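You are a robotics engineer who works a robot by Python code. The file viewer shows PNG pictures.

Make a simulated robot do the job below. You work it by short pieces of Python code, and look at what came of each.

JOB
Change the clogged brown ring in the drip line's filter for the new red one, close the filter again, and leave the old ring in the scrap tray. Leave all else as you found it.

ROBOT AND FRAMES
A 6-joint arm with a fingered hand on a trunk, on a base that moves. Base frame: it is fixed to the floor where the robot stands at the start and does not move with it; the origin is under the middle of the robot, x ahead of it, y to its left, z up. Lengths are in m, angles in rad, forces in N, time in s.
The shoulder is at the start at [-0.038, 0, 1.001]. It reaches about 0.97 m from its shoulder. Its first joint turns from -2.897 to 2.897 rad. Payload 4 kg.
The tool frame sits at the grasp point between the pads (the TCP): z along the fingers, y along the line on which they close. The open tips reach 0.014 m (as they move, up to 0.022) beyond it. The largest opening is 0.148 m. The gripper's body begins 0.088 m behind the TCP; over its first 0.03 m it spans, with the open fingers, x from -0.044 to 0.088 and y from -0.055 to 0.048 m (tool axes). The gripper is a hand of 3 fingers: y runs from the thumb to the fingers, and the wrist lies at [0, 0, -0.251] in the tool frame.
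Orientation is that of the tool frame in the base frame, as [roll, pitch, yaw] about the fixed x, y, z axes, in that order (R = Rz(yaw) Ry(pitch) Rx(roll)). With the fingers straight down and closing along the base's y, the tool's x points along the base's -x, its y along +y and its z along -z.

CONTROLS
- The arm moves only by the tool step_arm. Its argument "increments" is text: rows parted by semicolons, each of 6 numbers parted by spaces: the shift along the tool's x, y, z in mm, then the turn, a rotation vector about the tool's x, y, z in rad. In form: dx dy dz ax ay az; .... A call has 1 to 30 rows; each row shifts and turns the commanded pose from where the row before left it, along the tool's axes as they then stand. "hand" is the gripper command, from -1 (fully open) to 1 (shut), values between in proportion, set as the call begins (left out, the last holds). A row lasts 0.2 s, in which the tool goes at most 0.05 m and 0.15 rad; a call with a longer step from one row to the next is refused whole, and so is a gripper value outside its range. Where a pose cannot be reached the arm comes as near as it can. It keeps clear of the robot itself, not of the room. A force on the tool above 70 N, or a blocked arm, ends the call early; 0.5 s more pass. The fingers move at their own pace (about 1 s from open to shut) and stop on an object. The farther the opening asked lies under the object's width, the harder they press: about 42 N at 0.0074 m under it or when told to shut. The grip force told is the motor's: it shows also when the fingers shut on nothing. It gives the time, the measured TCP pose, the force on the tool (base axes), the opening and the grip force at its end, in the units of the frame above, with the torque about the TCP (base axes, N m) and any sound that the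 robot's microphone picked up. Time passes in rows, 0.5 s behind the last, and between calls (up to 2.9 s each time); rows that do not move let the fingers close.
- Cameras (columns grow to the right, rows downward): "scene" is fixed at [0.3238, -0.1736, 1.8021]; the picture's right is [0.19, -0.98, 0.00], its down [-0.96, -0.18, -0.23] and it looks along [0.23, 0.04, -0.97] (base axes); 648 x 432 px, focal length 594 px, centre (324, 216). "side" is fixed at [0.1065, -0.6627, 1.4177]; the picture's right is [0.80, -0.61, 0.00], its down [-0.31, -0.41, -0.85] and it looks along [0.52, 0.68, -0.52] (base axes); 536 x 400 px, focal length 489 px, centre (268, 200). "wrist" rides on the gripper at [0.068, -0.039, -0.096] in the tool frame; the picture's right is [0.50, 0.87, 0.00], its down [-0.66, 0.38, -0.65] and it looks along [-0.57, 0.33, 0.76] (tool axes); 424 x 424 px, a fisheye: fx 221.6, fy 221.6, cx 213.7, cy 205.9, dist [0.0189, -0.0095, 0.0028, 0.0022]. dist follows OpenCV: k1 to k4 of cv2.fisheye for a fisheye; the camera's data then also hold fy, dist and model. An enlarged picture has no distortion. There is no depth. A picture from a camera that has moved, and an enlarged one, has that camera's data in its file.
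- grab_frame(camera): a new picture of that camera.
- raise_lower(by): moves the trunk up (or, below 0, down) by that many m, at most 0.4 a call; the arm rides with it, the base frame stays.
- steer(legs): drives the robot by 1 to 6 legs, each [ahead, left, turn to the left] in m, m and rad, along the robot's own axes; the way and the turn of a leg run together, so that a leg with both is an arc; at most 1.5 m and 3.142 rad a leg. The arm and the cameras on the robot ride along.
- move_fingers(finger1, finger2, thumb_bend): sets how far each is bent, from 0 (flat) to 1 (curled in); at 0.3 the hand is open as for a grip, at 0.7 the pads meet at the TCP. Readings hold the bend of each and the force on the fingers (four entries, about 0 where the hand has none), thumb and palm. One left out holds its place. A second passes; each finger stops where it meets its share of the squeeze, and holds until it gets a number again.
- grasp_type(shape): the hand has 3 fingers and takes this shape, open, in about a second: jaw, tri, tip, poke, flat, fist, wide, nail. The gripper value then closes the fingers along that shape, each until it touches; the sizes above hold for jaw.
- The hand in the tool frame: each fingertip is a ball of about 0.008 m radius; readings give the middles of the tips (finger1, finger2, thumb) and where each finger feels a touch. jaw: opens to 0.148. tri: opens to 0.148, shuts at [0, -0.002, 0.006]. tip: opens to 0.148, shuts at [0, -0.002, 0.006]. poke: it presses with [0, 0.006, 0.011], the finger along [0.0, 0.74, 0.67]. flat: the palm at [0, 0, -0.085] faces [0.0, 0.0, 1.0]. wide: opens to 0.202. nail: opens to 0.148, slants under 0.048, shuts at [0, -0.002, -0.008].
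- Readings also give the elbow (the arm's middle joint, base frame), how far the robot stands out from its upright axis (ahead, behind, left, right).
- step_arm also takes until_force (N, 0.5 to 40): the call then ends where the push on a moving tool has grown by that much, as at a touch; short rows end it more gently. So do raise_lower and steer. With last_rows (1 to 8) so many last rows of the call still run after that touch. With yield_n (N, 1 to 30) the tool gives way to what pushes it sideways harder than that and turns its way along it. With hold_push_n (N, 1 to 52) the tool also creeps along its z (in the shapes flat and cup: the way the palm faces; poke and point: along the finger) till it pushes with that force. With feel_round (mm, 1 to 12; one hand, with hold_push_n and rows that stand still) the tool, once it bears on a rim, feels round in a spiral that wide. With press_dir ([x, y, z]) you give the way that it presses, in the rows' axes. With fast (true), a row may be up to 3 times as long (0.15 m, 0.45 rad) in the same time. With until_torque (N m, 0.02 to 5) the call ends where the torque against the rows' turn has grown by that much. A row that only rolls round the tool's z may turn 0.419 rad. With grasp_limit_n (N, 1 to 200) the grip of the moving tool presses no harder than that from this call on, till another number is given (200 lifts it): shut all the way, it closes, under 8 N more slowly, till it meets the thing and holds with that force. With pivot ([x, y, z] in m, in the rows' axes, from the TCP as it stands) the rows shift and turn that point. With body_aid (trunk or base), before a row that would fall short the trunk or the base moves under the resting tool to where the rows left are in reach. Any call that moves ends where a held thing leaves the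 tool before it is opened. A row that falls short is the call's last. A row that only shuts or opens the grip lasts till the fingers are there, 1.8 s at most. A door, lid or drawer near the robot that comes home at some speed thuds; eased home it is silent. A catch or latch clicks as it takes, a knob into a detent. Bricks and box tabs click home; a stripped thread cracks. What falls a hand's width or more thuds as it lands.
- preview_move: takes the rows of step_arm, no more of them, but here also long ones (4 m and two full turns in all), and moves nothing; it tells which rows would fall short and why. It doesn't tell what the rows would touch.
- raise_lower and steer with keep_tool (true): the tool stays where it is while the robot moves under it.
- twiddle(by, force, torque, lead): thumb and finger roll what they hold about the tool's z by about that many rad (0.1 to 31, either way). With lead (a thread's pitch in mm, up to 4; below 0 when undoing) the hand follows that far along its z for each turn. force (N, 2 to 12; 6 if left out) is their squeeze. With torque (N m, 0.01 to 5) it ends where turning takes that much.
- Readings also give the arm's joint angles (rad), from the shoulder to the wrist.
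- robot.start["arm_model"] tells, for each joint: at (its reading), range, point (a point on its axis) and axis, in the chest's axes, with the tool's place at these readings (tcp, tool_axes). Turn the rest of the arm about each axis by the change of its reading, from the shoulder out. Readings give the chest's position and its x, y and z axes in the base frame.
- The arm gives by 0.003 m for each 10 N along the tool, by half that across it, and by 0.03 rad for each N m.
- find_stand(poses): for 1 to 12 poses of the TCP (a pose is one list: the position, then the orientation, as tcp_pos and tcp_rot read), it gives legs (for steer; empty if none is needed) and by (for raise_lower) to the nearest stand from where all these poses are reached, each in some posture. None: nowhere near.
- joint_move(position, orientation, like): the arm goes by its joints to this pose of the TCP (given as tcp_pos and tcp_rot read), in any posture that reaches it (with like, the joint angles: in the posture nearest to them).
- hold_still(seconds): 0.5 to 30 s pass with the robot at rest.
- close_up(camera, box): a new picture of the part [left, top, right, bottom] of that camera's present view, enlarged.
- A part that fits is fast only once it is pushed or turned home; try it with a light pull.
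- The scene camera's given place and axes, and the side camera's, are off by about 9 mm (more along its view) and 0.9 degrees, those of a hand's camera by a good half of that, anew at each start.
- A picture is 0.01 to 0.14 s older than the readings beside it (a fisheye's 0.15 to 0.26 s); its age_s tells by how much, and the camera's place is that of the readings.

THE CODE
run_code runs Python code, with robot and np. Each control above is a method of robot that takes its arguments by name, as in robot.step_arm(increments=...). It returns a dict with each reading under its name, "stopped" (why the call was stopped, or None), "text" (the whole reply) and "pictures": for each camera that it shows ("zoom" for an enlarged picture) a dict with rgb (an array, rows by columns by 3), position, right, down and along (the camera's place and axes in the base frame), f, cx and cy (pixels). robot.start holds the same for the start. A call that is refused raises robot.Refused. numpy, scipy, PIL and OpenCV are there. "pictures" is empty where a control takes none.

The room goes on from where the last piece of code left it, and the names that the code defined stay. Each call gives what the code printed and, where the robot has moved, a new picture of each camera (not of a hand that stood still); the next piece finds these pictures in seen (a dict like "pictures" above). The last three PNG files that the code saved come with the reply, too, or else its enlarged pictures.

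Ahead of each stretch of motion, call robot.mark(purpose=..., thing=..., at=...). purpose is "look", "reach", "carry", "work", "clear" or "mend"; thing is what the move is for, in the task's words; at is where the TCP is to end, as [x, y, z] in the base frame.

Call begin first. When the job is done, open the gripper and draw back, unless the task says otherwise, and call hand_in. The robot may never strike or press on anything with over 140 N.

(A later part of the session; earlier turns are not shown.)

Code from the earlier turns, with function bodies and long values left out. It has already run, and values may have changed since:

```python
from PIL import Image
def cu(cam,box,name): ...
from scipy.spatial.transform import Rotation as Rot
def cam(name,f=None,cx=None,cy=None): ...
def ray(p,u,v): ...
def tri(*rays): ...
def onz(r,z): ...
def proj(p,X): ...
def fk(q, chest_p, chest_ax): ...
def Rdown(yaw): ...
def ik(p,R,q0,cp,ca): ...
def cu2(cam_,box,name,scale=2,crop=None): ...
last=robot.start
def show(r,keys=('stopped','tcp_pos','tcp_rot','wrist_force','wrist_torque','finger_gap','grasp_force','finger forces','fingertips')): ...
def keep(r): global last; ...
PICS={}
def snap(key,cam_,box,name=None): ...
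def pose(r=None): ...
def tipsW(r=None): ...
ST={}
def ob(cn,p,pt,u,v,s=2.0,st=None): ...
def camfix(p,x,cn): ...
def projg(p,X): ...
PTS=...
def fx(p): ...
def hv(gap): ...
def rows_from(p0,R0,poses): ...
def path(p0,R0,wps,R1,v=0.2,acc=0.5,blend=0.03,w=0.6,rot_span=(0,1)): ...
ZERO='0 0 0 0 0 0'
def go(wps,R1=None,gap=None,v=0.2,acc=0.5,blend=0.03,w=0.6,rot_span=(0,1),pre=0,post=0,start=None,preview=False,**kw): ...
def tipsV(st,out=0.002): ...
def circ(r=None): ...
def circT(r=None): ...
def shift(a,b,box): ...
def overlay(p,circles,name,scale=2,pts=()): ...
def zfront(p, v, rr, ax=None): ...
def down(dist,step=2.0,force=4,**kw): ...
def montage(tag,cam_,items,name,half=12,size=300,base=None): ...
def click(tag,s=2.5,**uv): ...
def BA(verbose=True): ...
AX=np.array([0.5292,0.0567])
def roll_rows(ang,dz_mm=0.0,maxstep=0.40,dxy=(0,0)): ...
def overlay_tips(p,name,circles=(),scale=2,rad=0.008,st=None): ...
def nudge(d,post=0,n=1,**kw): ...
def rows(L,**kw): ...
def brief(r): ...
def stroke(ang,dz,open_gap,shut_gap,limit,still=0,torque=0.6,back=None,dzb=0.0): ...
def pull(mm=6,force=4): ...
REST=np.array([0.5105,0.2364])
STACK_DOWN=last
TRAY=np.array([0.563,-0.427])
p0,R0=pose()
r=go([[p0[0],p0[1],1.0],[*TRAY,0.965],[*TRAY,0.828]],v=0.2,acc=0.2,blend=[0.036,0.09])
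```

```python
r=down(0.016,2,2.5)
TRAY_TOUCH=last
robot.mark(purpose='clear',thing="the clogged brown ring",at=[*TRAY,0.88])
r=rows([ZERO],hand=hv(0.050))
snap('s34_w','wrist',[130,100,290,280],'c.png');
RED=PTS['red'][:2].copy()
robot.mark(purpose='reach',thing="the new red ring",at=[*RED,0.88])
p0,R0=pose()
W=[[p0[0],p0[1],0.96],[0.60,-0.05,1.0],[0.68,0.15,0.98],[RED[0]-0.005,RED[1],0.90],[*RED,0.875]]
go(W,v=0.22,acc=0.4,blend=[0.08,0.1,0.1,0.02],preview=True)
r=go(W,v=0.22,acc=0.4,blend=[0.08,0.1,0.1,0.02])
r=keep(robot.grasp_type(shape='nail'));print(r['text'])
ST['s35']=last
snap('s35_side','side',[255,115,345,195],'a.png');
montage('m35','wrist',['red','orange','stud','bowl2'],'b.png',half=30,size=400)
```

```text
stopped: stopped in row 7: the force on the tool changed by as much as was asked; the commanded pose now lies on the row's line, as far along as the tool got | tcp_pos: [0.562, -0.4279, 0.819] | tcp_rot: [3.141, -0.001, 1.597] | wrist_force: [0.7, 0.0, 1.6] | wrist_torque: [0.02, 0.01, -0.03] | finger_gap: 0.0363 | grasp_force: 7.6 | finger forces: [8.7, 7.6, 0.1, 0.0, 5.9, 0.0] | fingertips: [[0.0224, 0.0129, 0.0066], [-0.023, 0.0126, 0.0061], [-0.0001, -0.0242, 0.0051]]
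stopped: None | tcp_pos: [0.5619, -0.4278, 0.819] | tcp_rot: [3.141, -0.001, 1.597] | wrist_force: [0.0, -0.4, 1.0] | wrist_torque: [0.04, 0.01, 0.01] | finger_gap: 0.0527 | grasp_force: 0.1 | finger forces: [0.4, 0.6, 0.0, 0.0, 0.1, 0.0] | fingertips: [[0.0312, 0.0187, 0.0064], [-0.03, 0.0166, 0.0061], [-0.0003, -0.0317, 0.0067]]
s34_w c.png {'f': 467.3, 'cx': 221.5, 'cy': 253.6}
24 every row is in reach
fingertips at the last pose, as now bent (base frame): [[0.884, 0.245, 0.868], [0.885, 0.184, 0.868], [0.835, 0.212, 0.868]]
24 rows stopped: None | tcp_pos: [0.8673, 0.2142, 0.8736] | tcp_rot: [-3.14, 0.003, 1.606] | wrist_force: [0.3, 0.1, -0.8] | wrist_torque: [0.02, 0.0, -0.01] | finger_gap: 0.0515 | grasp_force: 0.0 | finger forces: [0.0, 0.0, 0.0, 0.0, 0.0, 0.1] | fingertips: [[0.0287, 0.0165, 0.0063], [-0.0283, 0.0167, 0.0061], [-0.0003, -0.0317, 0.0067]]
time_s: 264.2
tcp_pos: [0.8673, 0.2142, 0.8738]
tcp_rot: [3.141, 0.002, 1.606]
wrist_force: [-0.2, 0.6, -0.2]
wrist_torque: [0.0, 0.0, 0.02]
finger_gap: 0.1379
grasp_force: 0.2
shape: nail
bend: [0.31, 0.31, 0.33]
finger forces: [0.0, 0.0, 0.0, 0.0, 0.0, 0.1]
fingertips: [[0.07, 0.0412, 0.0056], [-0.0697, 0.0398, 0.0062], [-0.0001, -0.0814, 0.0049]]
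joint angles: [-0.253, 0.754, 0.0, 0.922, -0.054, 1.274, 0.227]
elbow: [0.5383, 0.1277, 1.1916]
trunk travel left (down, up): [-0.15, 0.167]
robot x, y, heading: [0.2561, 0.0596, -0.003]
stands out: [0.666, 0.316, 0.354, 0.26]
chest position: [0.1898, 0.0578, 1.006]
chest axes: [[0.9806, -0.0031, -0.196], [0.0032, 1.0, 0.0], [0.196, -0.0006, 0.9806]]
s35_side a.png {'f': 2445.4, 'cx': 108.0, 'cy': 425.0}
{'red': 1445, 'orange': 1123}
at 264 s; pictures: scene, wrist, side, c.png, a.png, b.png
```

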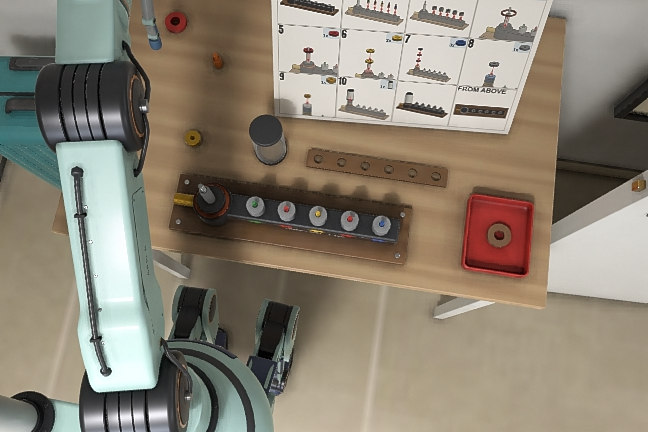

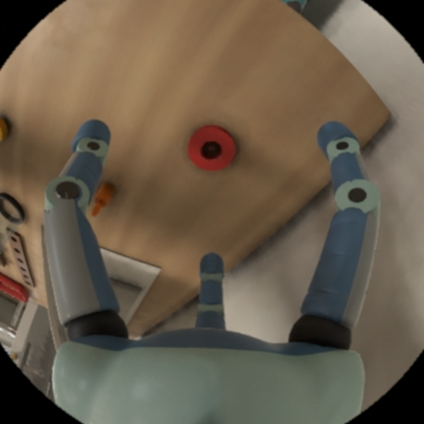

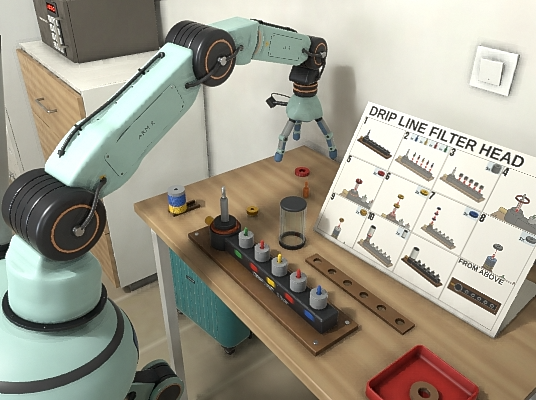

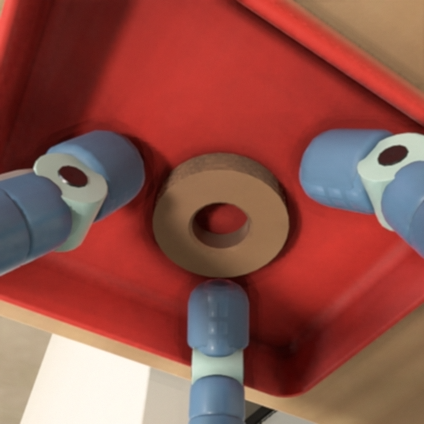

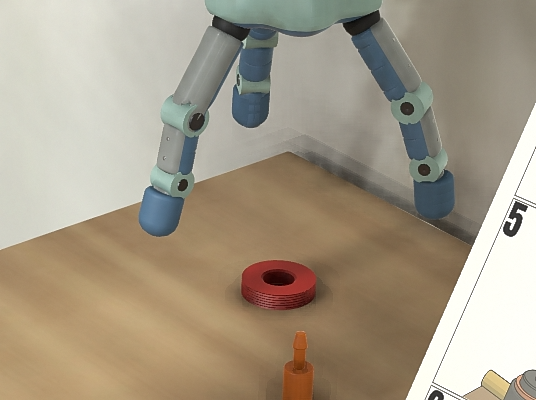

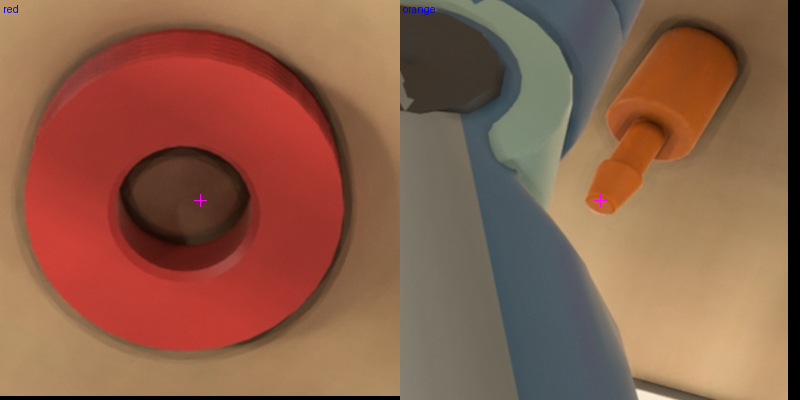

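```python
RED=np.array([0.8676,0.2112])
robot.mark(purpose='reach',thing="the new red ring",at=[*RED,0.815])
r=go([*RED,0.826],v=0.06,acc=0.2,gap=0.051,post=2)
print(r['bend'],circ(),circT())
snap('s36_side','side',[275,140,335,190],'a.png');
snap('s36_w','wrist',[130,100,290,280],'b.png');
overlay_tips(PICS['s36_side'],'a.png',[(*RED,0.8077,0.02)])
```

```text
8 rows stopped: None | tcp_pos: [0.8675, 0.2096, 0.8249] | tcp_rot: [-3.141, 0.001, 1.599] | wrist_force: [-0.1, 0.5, 0.3] | wrist_torque: [0.02, -0.03, 0.01] | finger_gap: 0.0527 | grasp_force: 0.2 | finger forces: [0.1, 0.1, 0.0, 0.1, 0.0, 0.1] | fingertips: [[0.0285, 0.0167, -0.0063], [-0.0301, 0.017, -0.0065], [0.0, -0.0339, -0.005]]
[0.59, 0.59, 0.46] (array([0.8675, 0.2087, 0.8308]), np.float64(0.0338373945776028)) [-0.0009 -0.0001 -0.0059]
s36_side a.png {'f': 3912.6, 'cx': -28.0, 'cy': 480.0}
s36_w b.png {'f': 467.3, 'cx': 221.5, 'cy': 253.6}
at 266 s; pictures: scene, wrist, side, b.png, a.png
```

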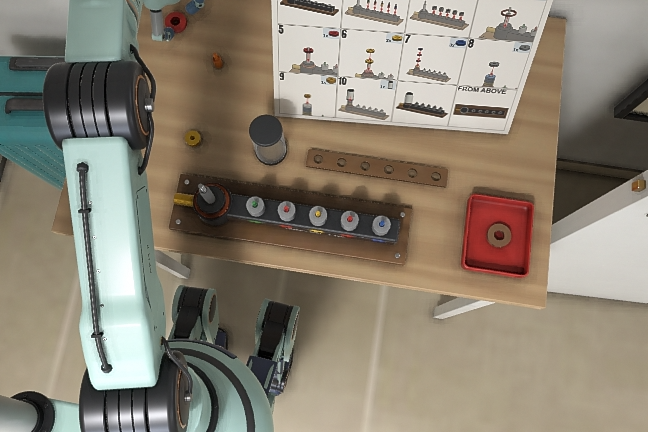

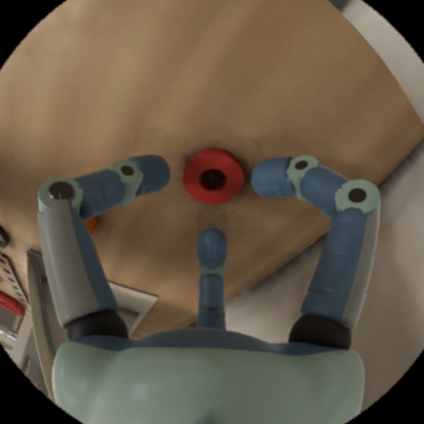

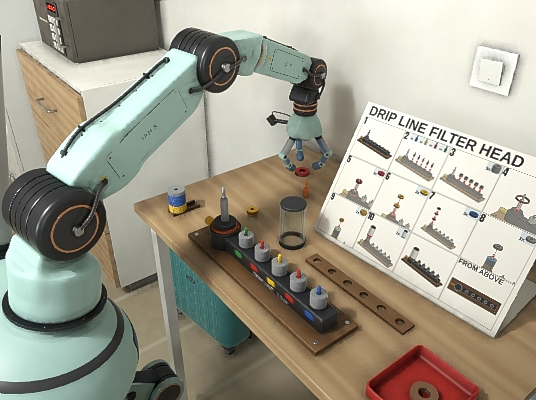

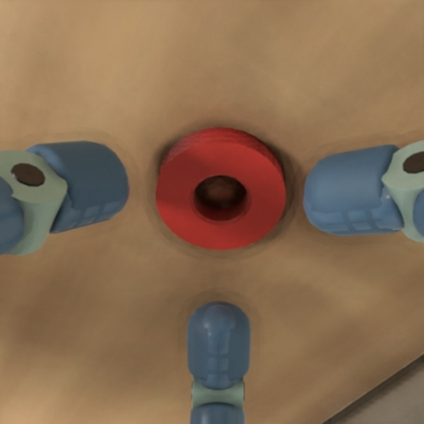

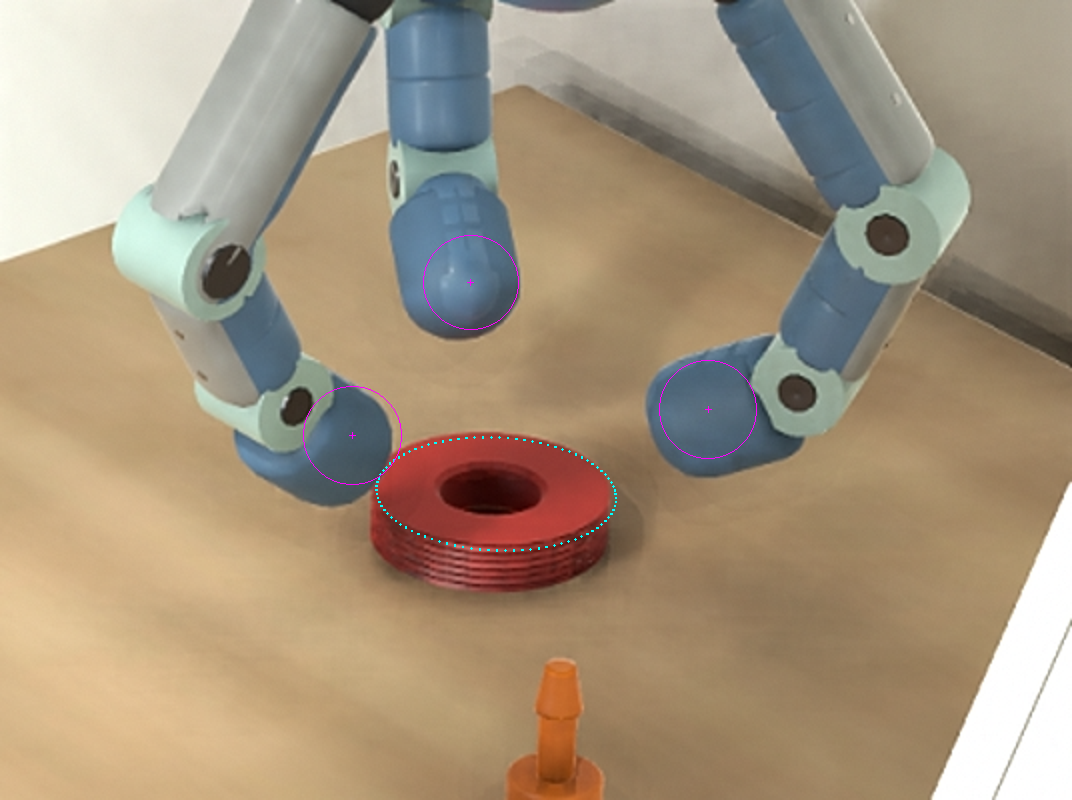

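```python
p0,R0=pose()
def bt(d): 
    t=R0.T@np.array(d,float); return f'{t[0]:.3f} {t[1]:.3f} {t[2]:.3f} 0 0 0'
r=rows([bt([0.15,0.5,-5])]*2+[bt([0,0,-4])]+[bt([0,0,-2])]*7,until_force=3)
RED_TOUCH=last
snap('s37_side','side',[275,140,335,190],'a.png');
r=rows([ZERO]*5,hand=hv(0.030),grasp_limit_n=5,hold_push_n=3);print(circ(),circT(),r.get('touch'))
snap('s38_side','side',[275,140,335,190],'b.png');
snap('s38_w','wrist',[130,100,290,280],'c.png');
```

```text
stopped: stopped in row 10: the force on the tool changed by as much as was asked; the commanded pose now lies on the row's line, as far along as the tool got | tcp_pos: [0.866, 0.2117, 0.8023] | tcp_rot: [-3.141, 0.001, 1.599] | wrist_force: [0.0, 0.2, 0.1] | wrist_torque: [0.0, -0.03, -0.02] | finger_gap: 0.0508 | grasp_force: 0.0 | finger forces: [0.4, 0.0, 0.0, 0.0, 0.1, 0.0] | fingertips: [[0.0285, 0.0167, -0.0063], [-0.0301, 0.017, -0.0065], [0.0006, -0.0337, -0.0059]]
s37_side a.png {'f': 3912.6, 'cx': -28.0, 'cy': 480.0}
stopped: None | tcp_pos: [0.867, 0.2131, 0.8008] | tcp_rot: [-3.141, 0.001, 1.599] | wrist_force: [-0.7, 0.3, 3.3] | wrist_torque: [-0.01, 0.0, -0.01] | finger_gap: 0.0349 | grasp_force: 4.7 | finger forces: [5.3, 5.1, 0.0, 0.0, 4.3, 0.0] | fingertips: [[0.0216, 0.0117, -0.0081], [-0.0211, 0.0125, -0.0091], [0.0, -0.0278, -0.0081]]
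(array([0.8649, 0.213 , 0.8092]), np.float64(0.025664794112695916)) [-0.     -0.0021 -0.0084] [[0.016, 0.0074, -0.0084], [-0.0162, 0.0097, -0.0082], [0.0001, -0.0215, -0.0081]]
s38_side b.png {'f': 3912.6, 'cx': -28.0, 'cy': 480.0}
s38_w c.png {'f': 467.3, 'cx': 221.5, 'cy': 253.6}
at 271 s; pictures: scene, wrist, side, a.png, b.png, c.png
```

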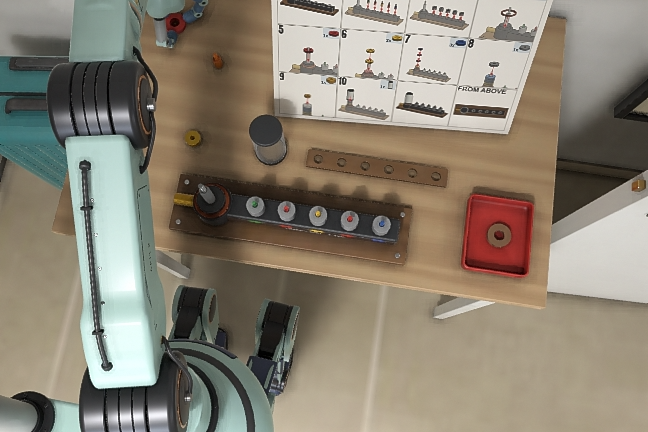

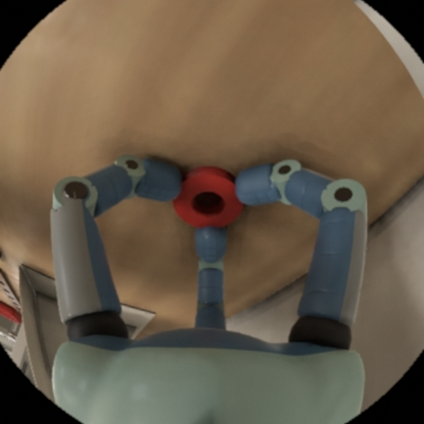

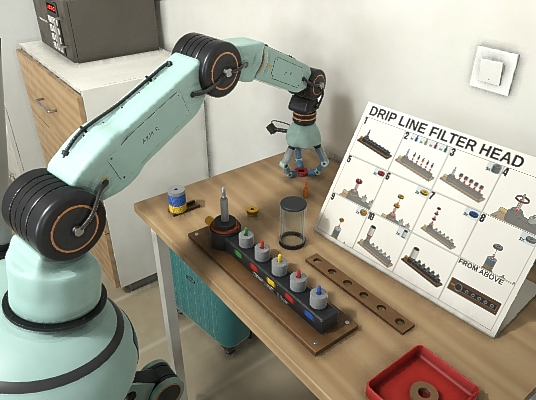

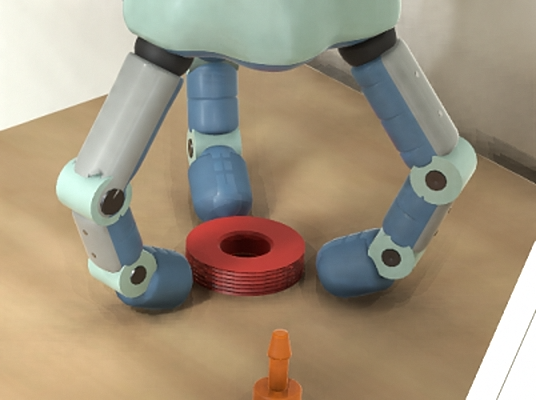

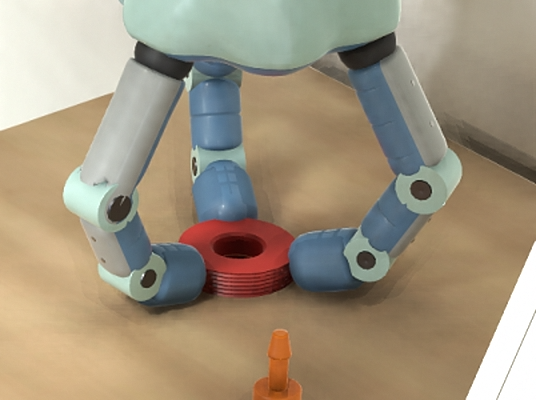

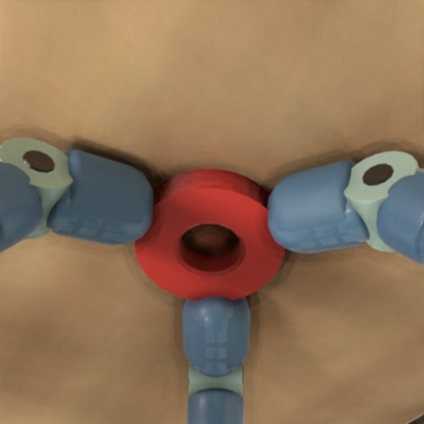

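```python
robot.mark(purpose='carry',thing="the new red ring",at=[*AX,0.869])
r=rows(['0 0 -5 0 0 0']+['0 0 -8 0 0 0']*2+[ZERO]*2);print(circ(),circT(),r.get('touch'))
snap('s39_side','side',[275,135,335,185],'a.png');
snap('s39_w','wrist',[130,100,290,280],'b.png');
overlay_tips(PICS['s39_side'],'a.png',[])
```

```text
stopped: None | tcp_pos: [0.8678, 0.2114, 0.8208] | tcp_rot: [-3.141, 0.001, 1.599] | wrist_force: [-0.4, -0.8, -1.1] | wrist_torque: [-0.02, -0.01, 0.01] | finger_gap: 0.0347 | grasp_force: 5.3 | finger forces: [4.5, 4.3, 0.1, 0.0, 3.9, 0.1] | fingertips: [[0.0216, 0.0117, -0.0081], [-0.0215, 0.0119, -0.0075], [0.0, -0.0278, -0.0081]]
(array([0.8657, 0.2113, 0.8287]), np.float64(0.02566394028324988)) [-0.     -0.0021 -0.0079] [[0.0157, 0.008, -0.007], [-0.0161, 0.0093, -0.0067], [0.0001, -0.0223, -0.0085]]
s39_side a.png {'f': 3912.6, 'cx': -28.0, 'cy': 520.0}
s39_w b.png {'f': 467.3, 'cx': 221.5, 'cy': 253.6}
at 272 s; pictures: scene, wrist, side, b.png, a.png
```

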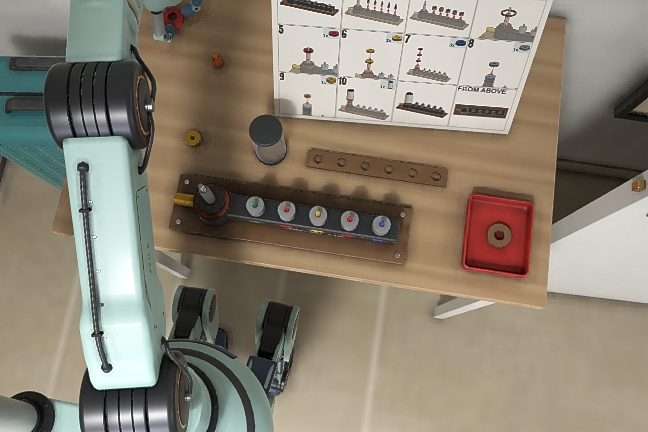

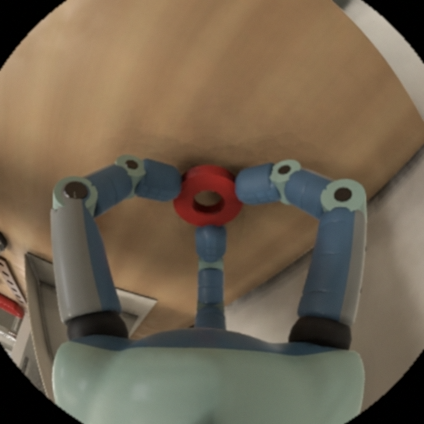

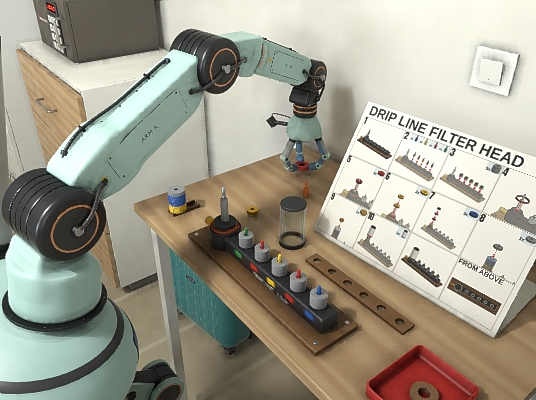

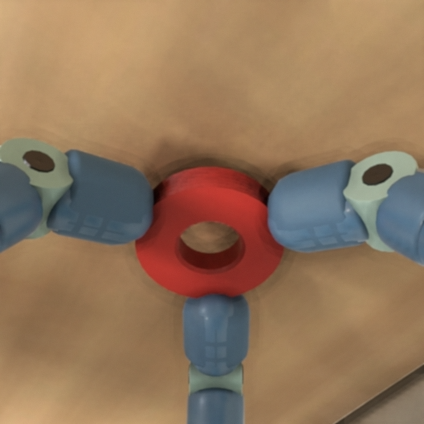

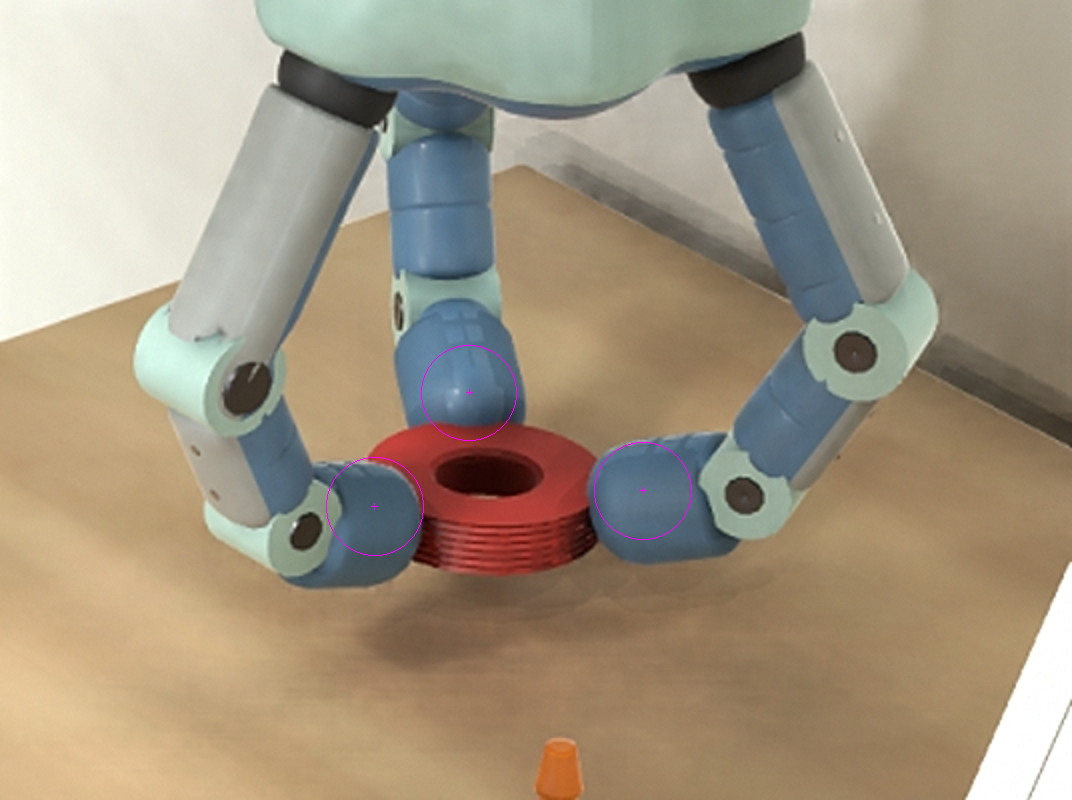

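```python
r=keep(robot.hold_still(seconds=1.0));show(r);print(r.get('touch'))
snap('s40_w','wrist',[130,100,290,280],'b.png');
snap('s40_side','side',[275,135,335,185],'a.png');
a=PICS['s39_w']['rgb'];b=PICS['s40_w']['rgb']
print('ring front',shift(a,b,(175,160,245,205)),'ring back',shift(a,b,(145,255,190,295)),'finger',shift(a,b,(345,150,405,200)))
a=PICS['s39_side']['rgb'];b=PICS['s40_side']['rgb']
print('ring',shift(a,b,(215,220,280,292)),'hinge',shift(a,b,(355,230,390,265)))
```

```text
stopped: None | tcp_pos: [0.8678, 0.2113, 0.8205] | tcp_rot: [-3.141, 0.001, 1.599] | wrist_force: [0.3, 0.6, 1.2] | wrist_torque: [-0.02, 0.01, 0.0] | finger_gap: 0.0349 | grasp_force: 4.8 | finger forces: [5.5, 4.6, 0.0, 0.0, 3.4, 0.0] | fingertips: [[0.0198, 0.0113, -0.0092], [-0.0215, 0.0119, -0.0075], [0.0, -0.0278, -0.0081]]
[[0.0158, 0.0079, -0.0086], [-0.0167, 0.0087, -0.0071], [-0.0003, -0.0222, -0.0081]]
s40_w b.png {'f': 467.3, 'cx': 221.5, 'cy': 253.6}
s40_side a.png {'f': 3912.6, 'cx': -28.0, 'cy': 520.0}
ring front [-1.4423  0.2975] ring back [-0.6987 -0.3176] finger [-0.917   0.6201]
ring [-0.5401 -0.9489] hinge [-0.4243  0.9557]
at 273 s; pictures: scene, wrist, side, b.png, a.png
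```

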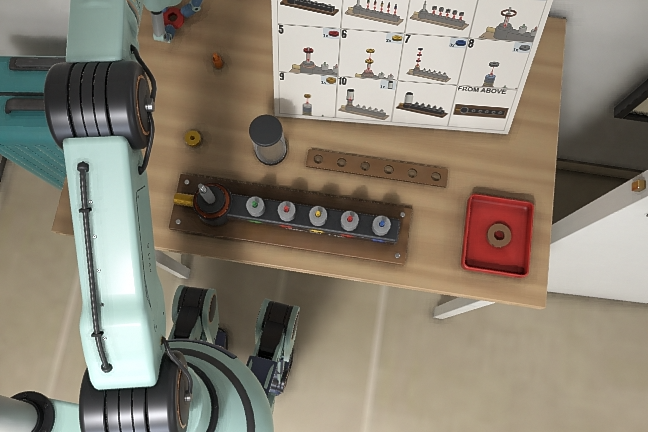

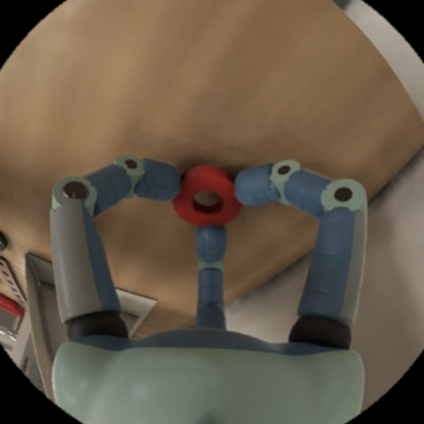

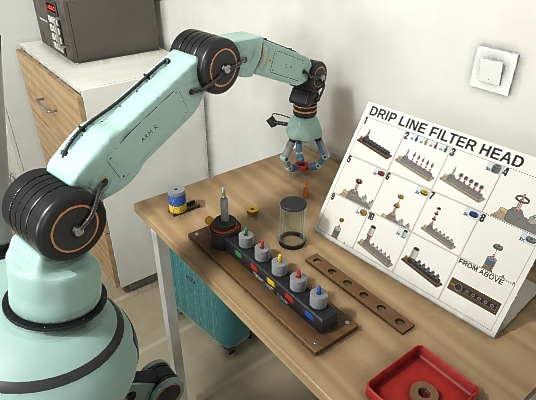

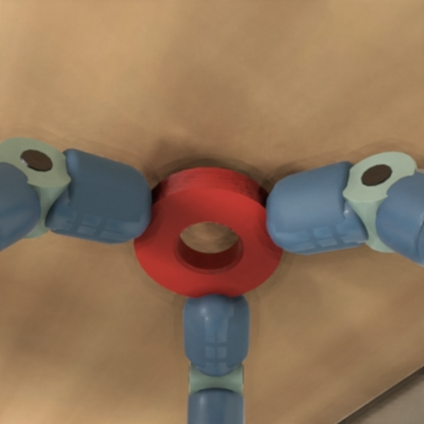

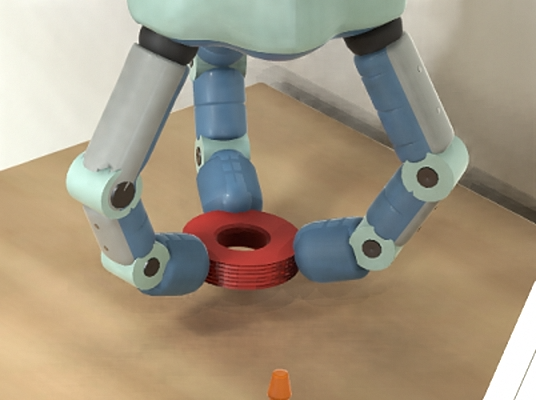

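```python
p0,R0=pose()
T=AX+[0.0025,0.0007]
r=go([[p0[0],p0[1],0.90],[T[0]+0.03,T[1]+0.014,0.985],[*T,0.985],[*T,0.956]],v=0.16,acc=0.25,blend=[0.05,0.03,0.015],post=2)
print(circ(),circT())
snap('s41_side','side',[195,155,255,205],'a.png');
snap('s41_w','wrist',[150,110,270,250],'b.png');
overlay_tips(PICS['s41_side'],'a.png',[(*AX,0.954,0.02),(*AX,0.963,0.02),(*AX,0.963,0.009)])
```

```text
20 rows stopped: None | tcp_pos: [0.5308, 0.058, 0.9566] | tcp_rot: [-3.141, 0.001, 1.599] | wrist_force: [0.3, -0.2, 0.4] | wrist_torque: [-0.03, -0.02, -0.01] | finger_gap: 0.0349 | grasp_force: 5.4 | finger forces: [4.7, 4.7, 0.0, 0.2, 3.4, 0.0] | fingertips: [[0.021, 0.0113, -0.0088], [-0.0208, 0.0111, -0.0091], [0.0, -0.0278, -0.0081]]
(array([0.5281, 0.0581, 0.9653]), np.float64(0.025100602540845892)) [ 0.0002 -0.0027 -0.0087]
s41_side a.png {'f': 3912.6, 'cx': 612.0, 'cy': 360.0}
s41_w b.png {'f': 622.8, 'cx': 223.6, 'cy': 294.9}
at 277 s; pictures: scene, wrist, side, b.png, a.png
```

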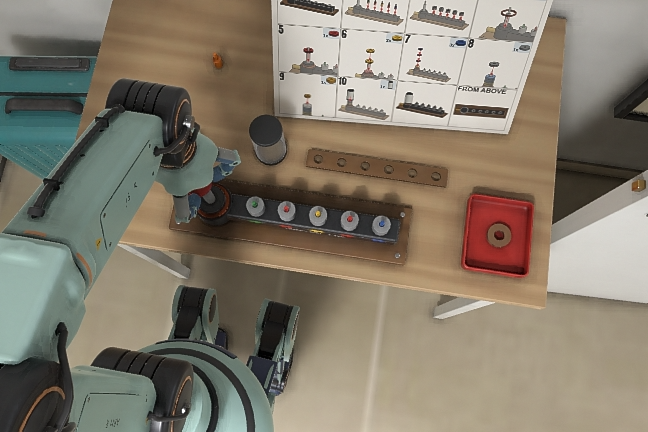

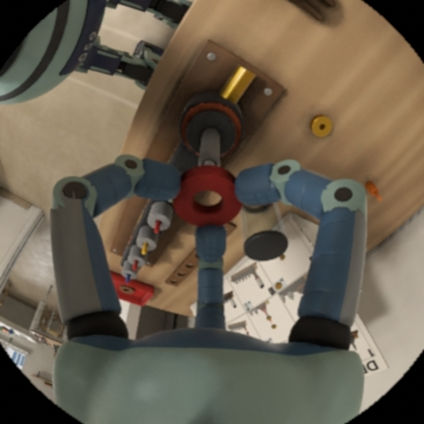

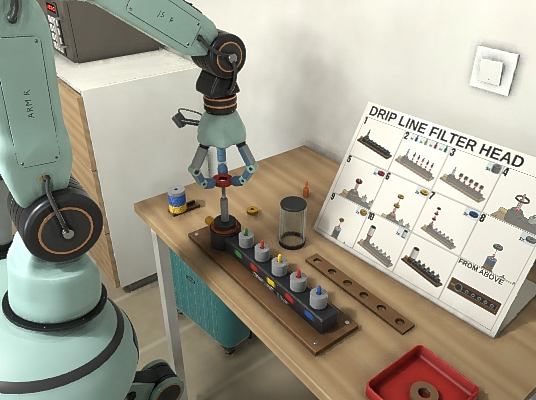

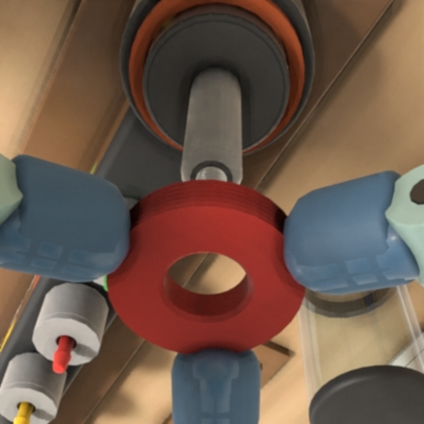

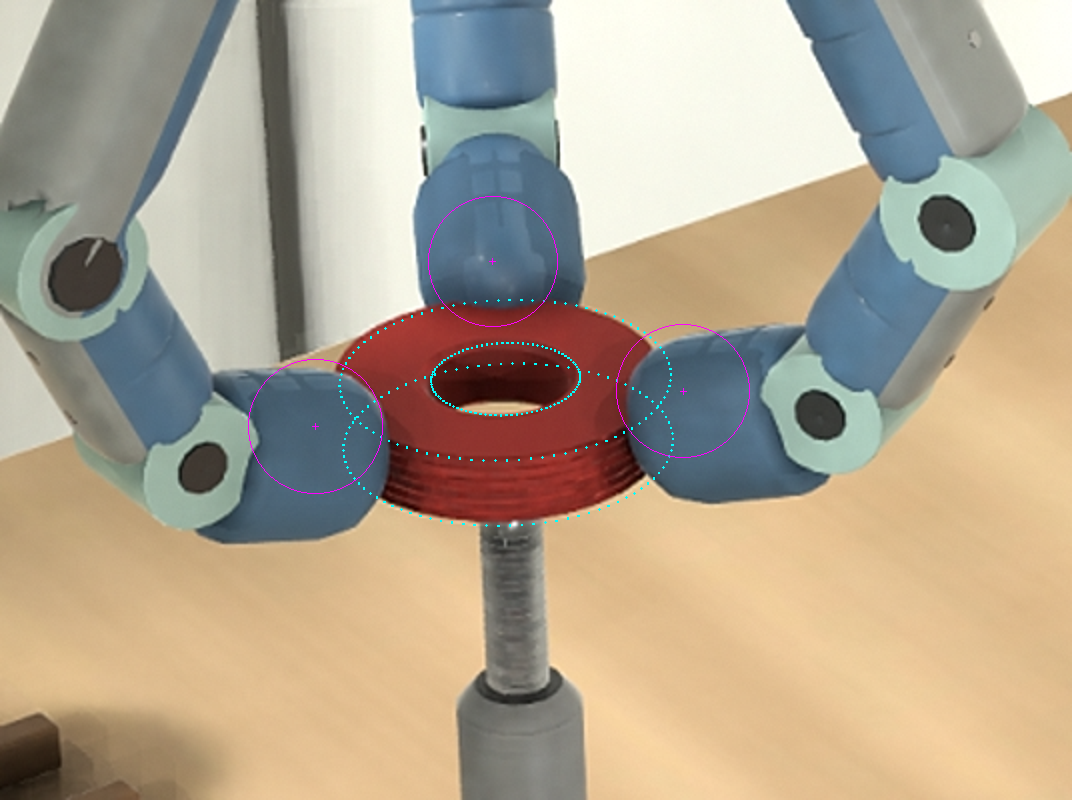

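```python
p0,R0=pose()
r=rows([bt([0.1,-0.5,-4])]*2+[bt([0,0,-5])]*15+[bt([0,0,-2.5])]*6,until_force=4)
print(circ(),circT())
snap('s42_side','side',[195,195,255,240],'a.png');
snap('s42_w','wrist',[130,100,290,280],'b.png');
```

```text
stopped: stopped in row 21: the force on the tool changed by as much as was asked; the commanded pose now lies on the row's line, as far along as the tool got | tcp_pos: [0.5313, 0.0556, 0.8674] | tcp_rot: [-3.139, 0.001, 1.599] | wrist_force: [0.6, 0.1, 2.1] | wrist_torque: [-0.01, 0.02, 0.0] | finger_gap: 0.0347 | grasp_force: 5.2 | finger forces: [5.5, 5.4, 0.0, 0.1, 3.3, 0.0] | fingertips: [[0.021, 0.0113, -0.0088], [-0.0197, 0.0112, -0.0084], [0.0006, -0.0288, -0.008]]
(array([0.5277, 0.0562, 0.8758]), np.float64(0.025195797144832638)) [ 0.0007 -0.0036 -0.0084]
s42_side a.png {'f': 4347.3, 'cx': 650.2, 'cy': 44.4}
s42_w b.png {'f': 467.3, 'cx': 221.5, 'cy': 253.6}
at 282 s; pictures: scene, wrist, side, a.png, b.png
```

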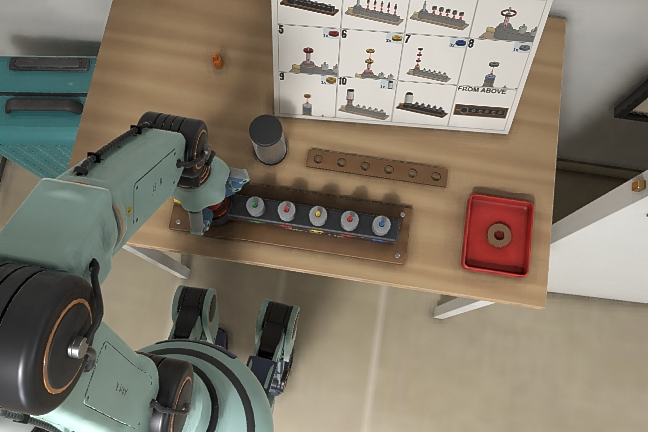

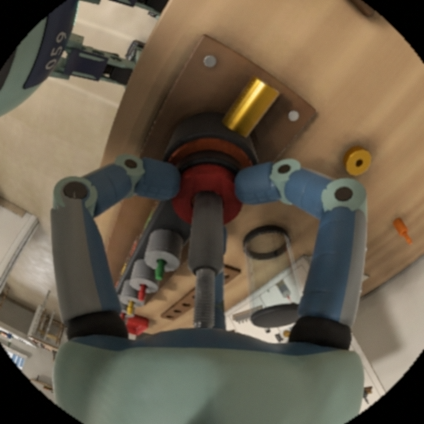

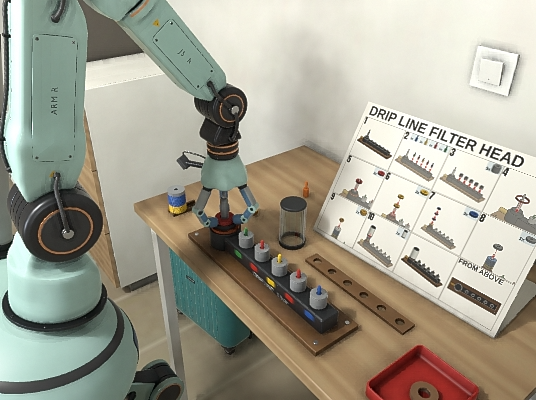

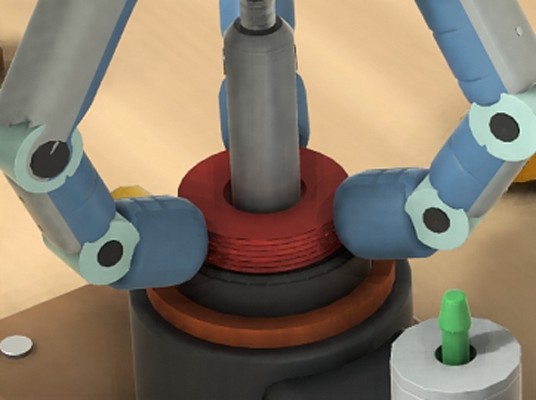

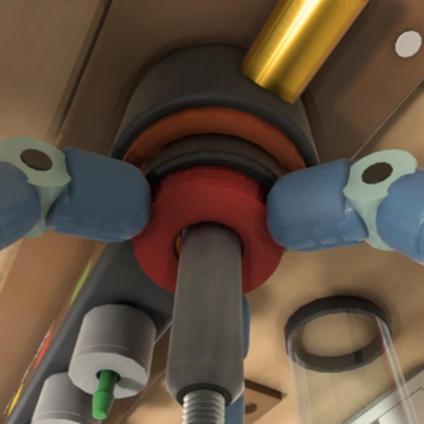

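```python
robot.mark(purpose='clear',thing="the new red ring",at=[*AX,0.97])
r=rows([ZERO],hand=hv(0.058))
sd=circ(STACK_DOWN)[0];print(sd)
robot.mark(purpose='reach',thing="the stack of good rings",at=[0.5102,0.2368,0.8178])
p0,R0=pose()
r=go([[p0[0],p0[1],1.0],[0.5102,0.2368,0.98],[0.5102,0.2368,0.89]],v=0.17,acc=0.35,blend=[0.04,0.07])
r=keep(robot.grasp_type(shape='tip'));show(r)
snap('s43_side','side',[195,180,255,240],'c.png');
r=go([0.5102,0.2368,0.8182],v=0.07,acc=0.2,gap=0.058,post=2)
snap('s44_side','side',[155,170,215,222],'a.png');
snap('s44_w','wrist',[130,90,290,280],'b.png');
a=PICS['s29_side']['rgb'];b=PICS['s44_side']['rgb']
print('stack',shift(a,b,(150,125,255,205)),'palm',shift(a,b,(90,40,280,85)))
```

```text
stopped: None | tcp_pos: [0.5291, 0.0556, 0.8683] | tcp_rot: [-3.141, 0.001, 1.599] | wrist_force: [-0.2, -0.1, -1.2] | wrist_torque: [-0.01, -0.01, 0.03] | finger_gap: 0.0575 | grasp_force: 0.0 | finger forces: [0.0, 0.0, 0.0, 0.0, 0.0, 0.1] | fingertips: [[0.0316, 0.0177, -0.0011], [-0.032, 0.0192, -0.0022], [0.0001, -0.0367, -0.0028]]
[0.5098 0.2368 0.8132]
14 rows stopped: None | tcp_pos: [0.5111, 0.2367, 0.89] | tcp_rot: [-3.14, -0.003, 1.602] | wrist_force: [0.4, -0.4, -0.1] | wrist_torque: [-0.01, 0.01, 0.0] | finger_gap: 0.0578 | grasp_force: 0.0 | finger forces: [0.0, 0.0, 0.0, 0.0, 0.0, 0.0] | fingertips: [[0.0316, 0.0177, -0.0011], [-0.032, 0.0192, -0.0022], [0.0001, -0.0367, -0.0028]]
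stopped: None | tcp_pos: [0.5111, 0.2367, 0.8905] | tcp_rot: [-3.14, -0.003, 1.602] | wrist_force: [0.7, -0.1, 0.4] | wrist_torque: [-0.01, -0.01, 0.02] | finger_gap: 0.1386 | grasp_force: 0.3 | finger forces: [0.0, 0.1, 0.1, 0.0, 0.0, 0.1] | fingertips: [[0.0698, 0.0397, 0.0072], [-0.0698, 0.0405, 0.0057], [-0.0001, -0.0806, 0.006]]
s43_side c.png {'f': 3260.5, 'cx': 554.7, 'cy': 133.3}
9 rows stopped: None | tcp_pos: [0.5107, 0.2377, 0.8185] | tcp_rot: [-3.14, -0.003, 1.602] | wrist_force: [-0.6, -0.1, -0.5] | wrist_torque: [0.03, 0.01, 0.0] | finger_gap: 0.0581 | grasp_force: 0.1 | finger forces: [0.0, 0.0, 0.0, 0.0, 0.0, 0.0] | fingertips: [[0.0307, 0.0176, 0.0062], [-0.0309, 0.0182, 0.006], [-0.0001, -0.0383, 0.006]]
s44_side a.png {'f': 3762.1, 'cx': 906.5, 'cy': 230.8}
s44_w b.png {'f': 437.6, 'cx': 221.0, 'cy': 264.4}
stack [-0.3209 -0.0894] palm [-1.5987 -0.5973]
at 290 s; pictures: scene, wrist, side, c.png, a.png, b.png
```

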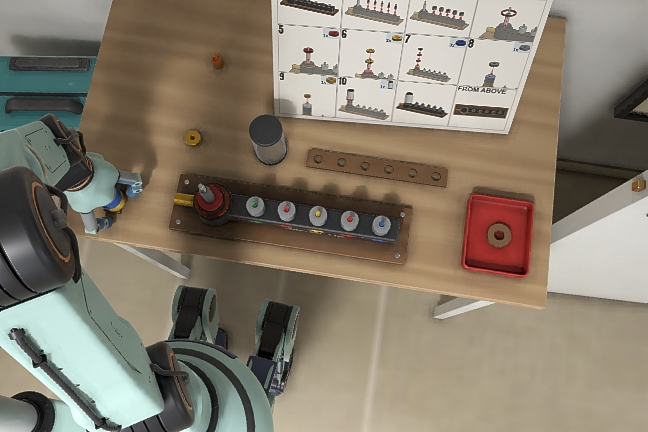

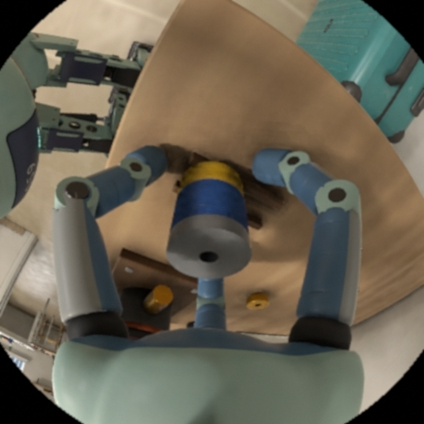

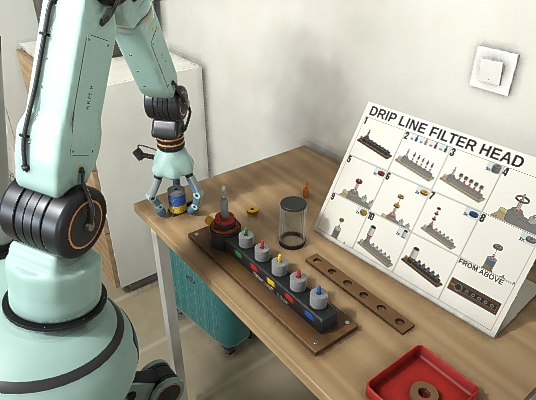

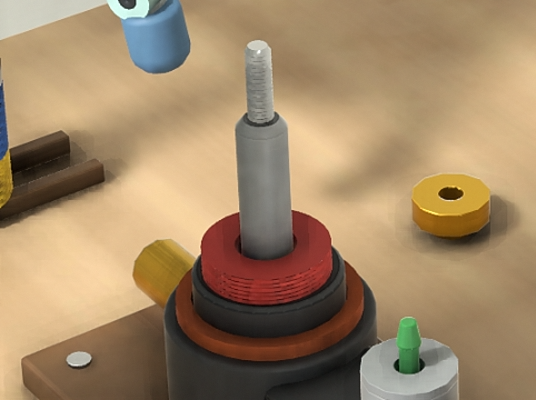

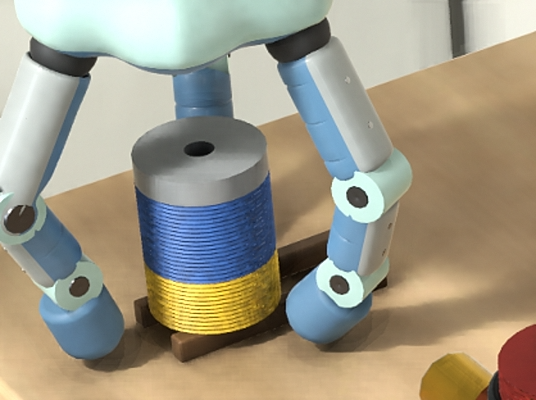

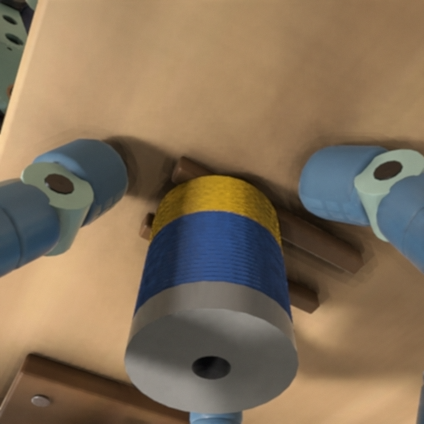

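```python
r=rows([ZERO]*5,hand=hv(0.034),grasp_limit_n=7);print(circ(),circT(),r.get('touch'))
snap('s45_side','side',[155,170,215,222],'a.png');
snap('s45_w','wrist',[130,90,290,280],'b.png');
```

```text
stopped: None | tcp_pos: [0.5107, 0.2377, 0.8185] | tcp_rot: [-3.14, -0.003, 1.602] | wrist_force: [-0.1, -0.4, 0.4] | wrist_torque: [0.0, 0.0, 0.02] | finger_gap: 0.0396 | grasp_force: 7.0 | finger forces: [5.0, 5.2, 0.0, 0.1, 4.6, 0.0] | fingertips: [[0.0206, 0.0121, 0.005], [-0.0222, 0.0117, 0.0049], [0.0001, -0.0268, 0.0049]]
(array([0.5092, 0.237 , 0.8136]), np.float64(0.025271618070256296)) [-0.0007 -0.0015  0.0049] [[0.0151, 0.0112, 0.0047], [-0.0174, 0.008, 0.0051], [0.0012, -0.0214, 0.0056]]
s45_side a.png {'f': 3762.1, 'cx': 906.5, 'cy': 230.8}
s45_w b.png {'f': 437.6, 'cx': 221.0, 'cy': 264.4}
at 292 s; pictures: scene, wrist, side, a.png, b.png
```

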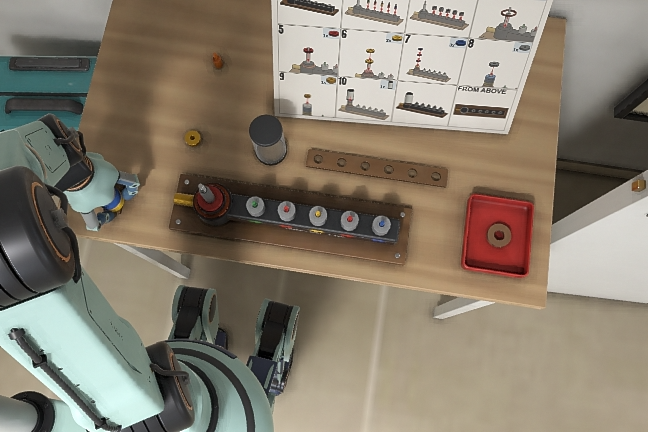

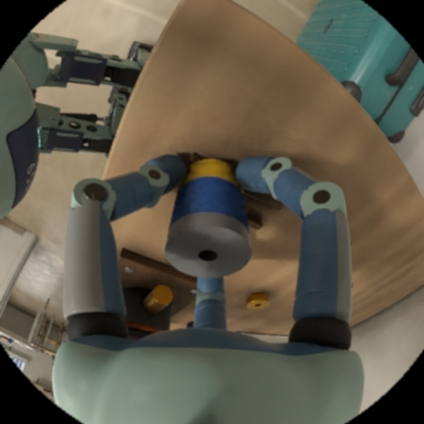

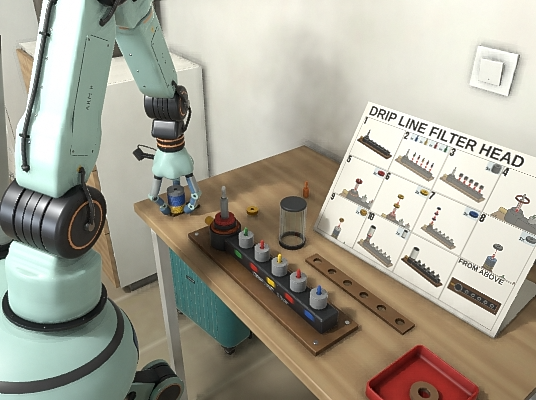

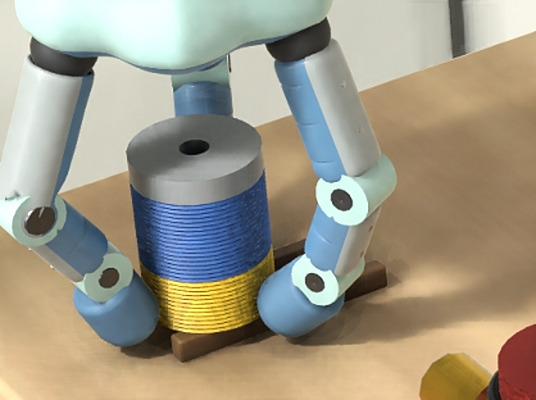

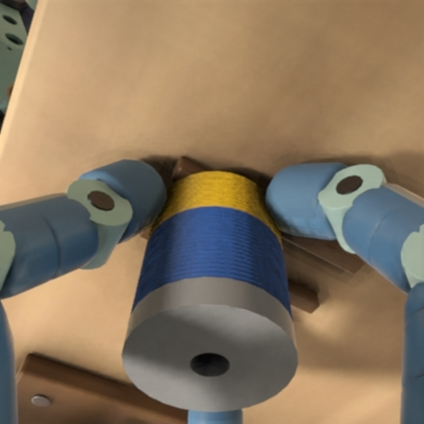

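```python
robot.mark(purpose='carry',thing="the stack of good rings",at=[*AX,0.8866])
p0,R0=pose();R0=Rot.from_euler('xyz',[-3.1405,-0.002,1.602]).as_matrix()
r=go([[p0[0],p0[1],0.982],[0.5305,0.0572,0.982],[0.5305,0.0572,0.9728]],v=0.085,acc=0.1,blend=[0.075,0.008],post=2,start=(p0,R0),grasp_limit_n=10)
print(circ(),circT())
snap('s46_side','side',[185,135,265,215],'a.png');
snap('s46_w','wrist',[130,100,290,280],'b.png');
a=PICS['s26_side']['rgb'];b=PICS['s46_side']['rgb']
print('side: plate',shift(a,b,(192,74,310,135)),'hole',shift(a,b,(232,92,272,114)),'bottom',shift(a,b,(225,238,295,254)),'stud',shift(a,b,(245,256,280,330)))
a=PICS['s26_w']['rgb'];b=PICS['s46_w']['rgb']
print('wrist: hole',shift(a,b,(180,338,240,380)),'yellow',shift(a,b,(175,150,260,200)),'spindle',shift(a,b,(195,95,245,153)),'seal',shift(a,b,(150,10,295,70)))
Image.fromarray(np.hstack([PICS['s26_w']['rgb'],PICS['s46_w']['rgb']])).save('b.png')
Image.fromarray(np.hstack([PICS['s26_side']['rgb'][40:,130:400],PICS['s46_side']['rgb'][40:,130:400]])).resize((1080,720),Image.BICUBIC).save('a.png')
```

```text
26 rows stopped: None | tcp_pos: [0.531, 0.0573, 0.9741] | tcp_rot: [-3.14, 0.001, 1.602] | wrist_force: [0.3, -0.7, 0.2] | wrist_torque: [0.01, -0.01, -0.01] | finger_gap: 0.0382 | grasp_force: 10.2 | finger forces: [7.5, 7.6, 0.0, 0.0, 7.1, 0.0] | fingertips: [[0.0206, 0.0121, 0.005], [-0.0222, 0.0117, 0.0049], [0.0002, -0.0261, 0.0038]]
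(array([0.5299, 0.0566, 0.9695]), np.float64(0.025031115477961587)) [-0.0007 -0.0011  0.0046]
s46_side a.png {'f': 2445.4, 'cx': 483.0, 'cy': 325.0}
s46_w b.png {'f': 467.3, 'cx': 221.5, 'cy': 253.6}
side: plate [ 2.2446 -4.1371] hole [ 2.3483 -4.2733] bottom [ 2.2999 -4.2189] stud [ 0.0009 -0.0113]
wrist: hole [-1.3392  0.1386] yellow [-4.0805 -2.1743] spindle [-4.1927 -3.0513] seal [-3.5454 -2.5886]
at 297 s; pictures: scene, wrist, side, b.png, a.png
```

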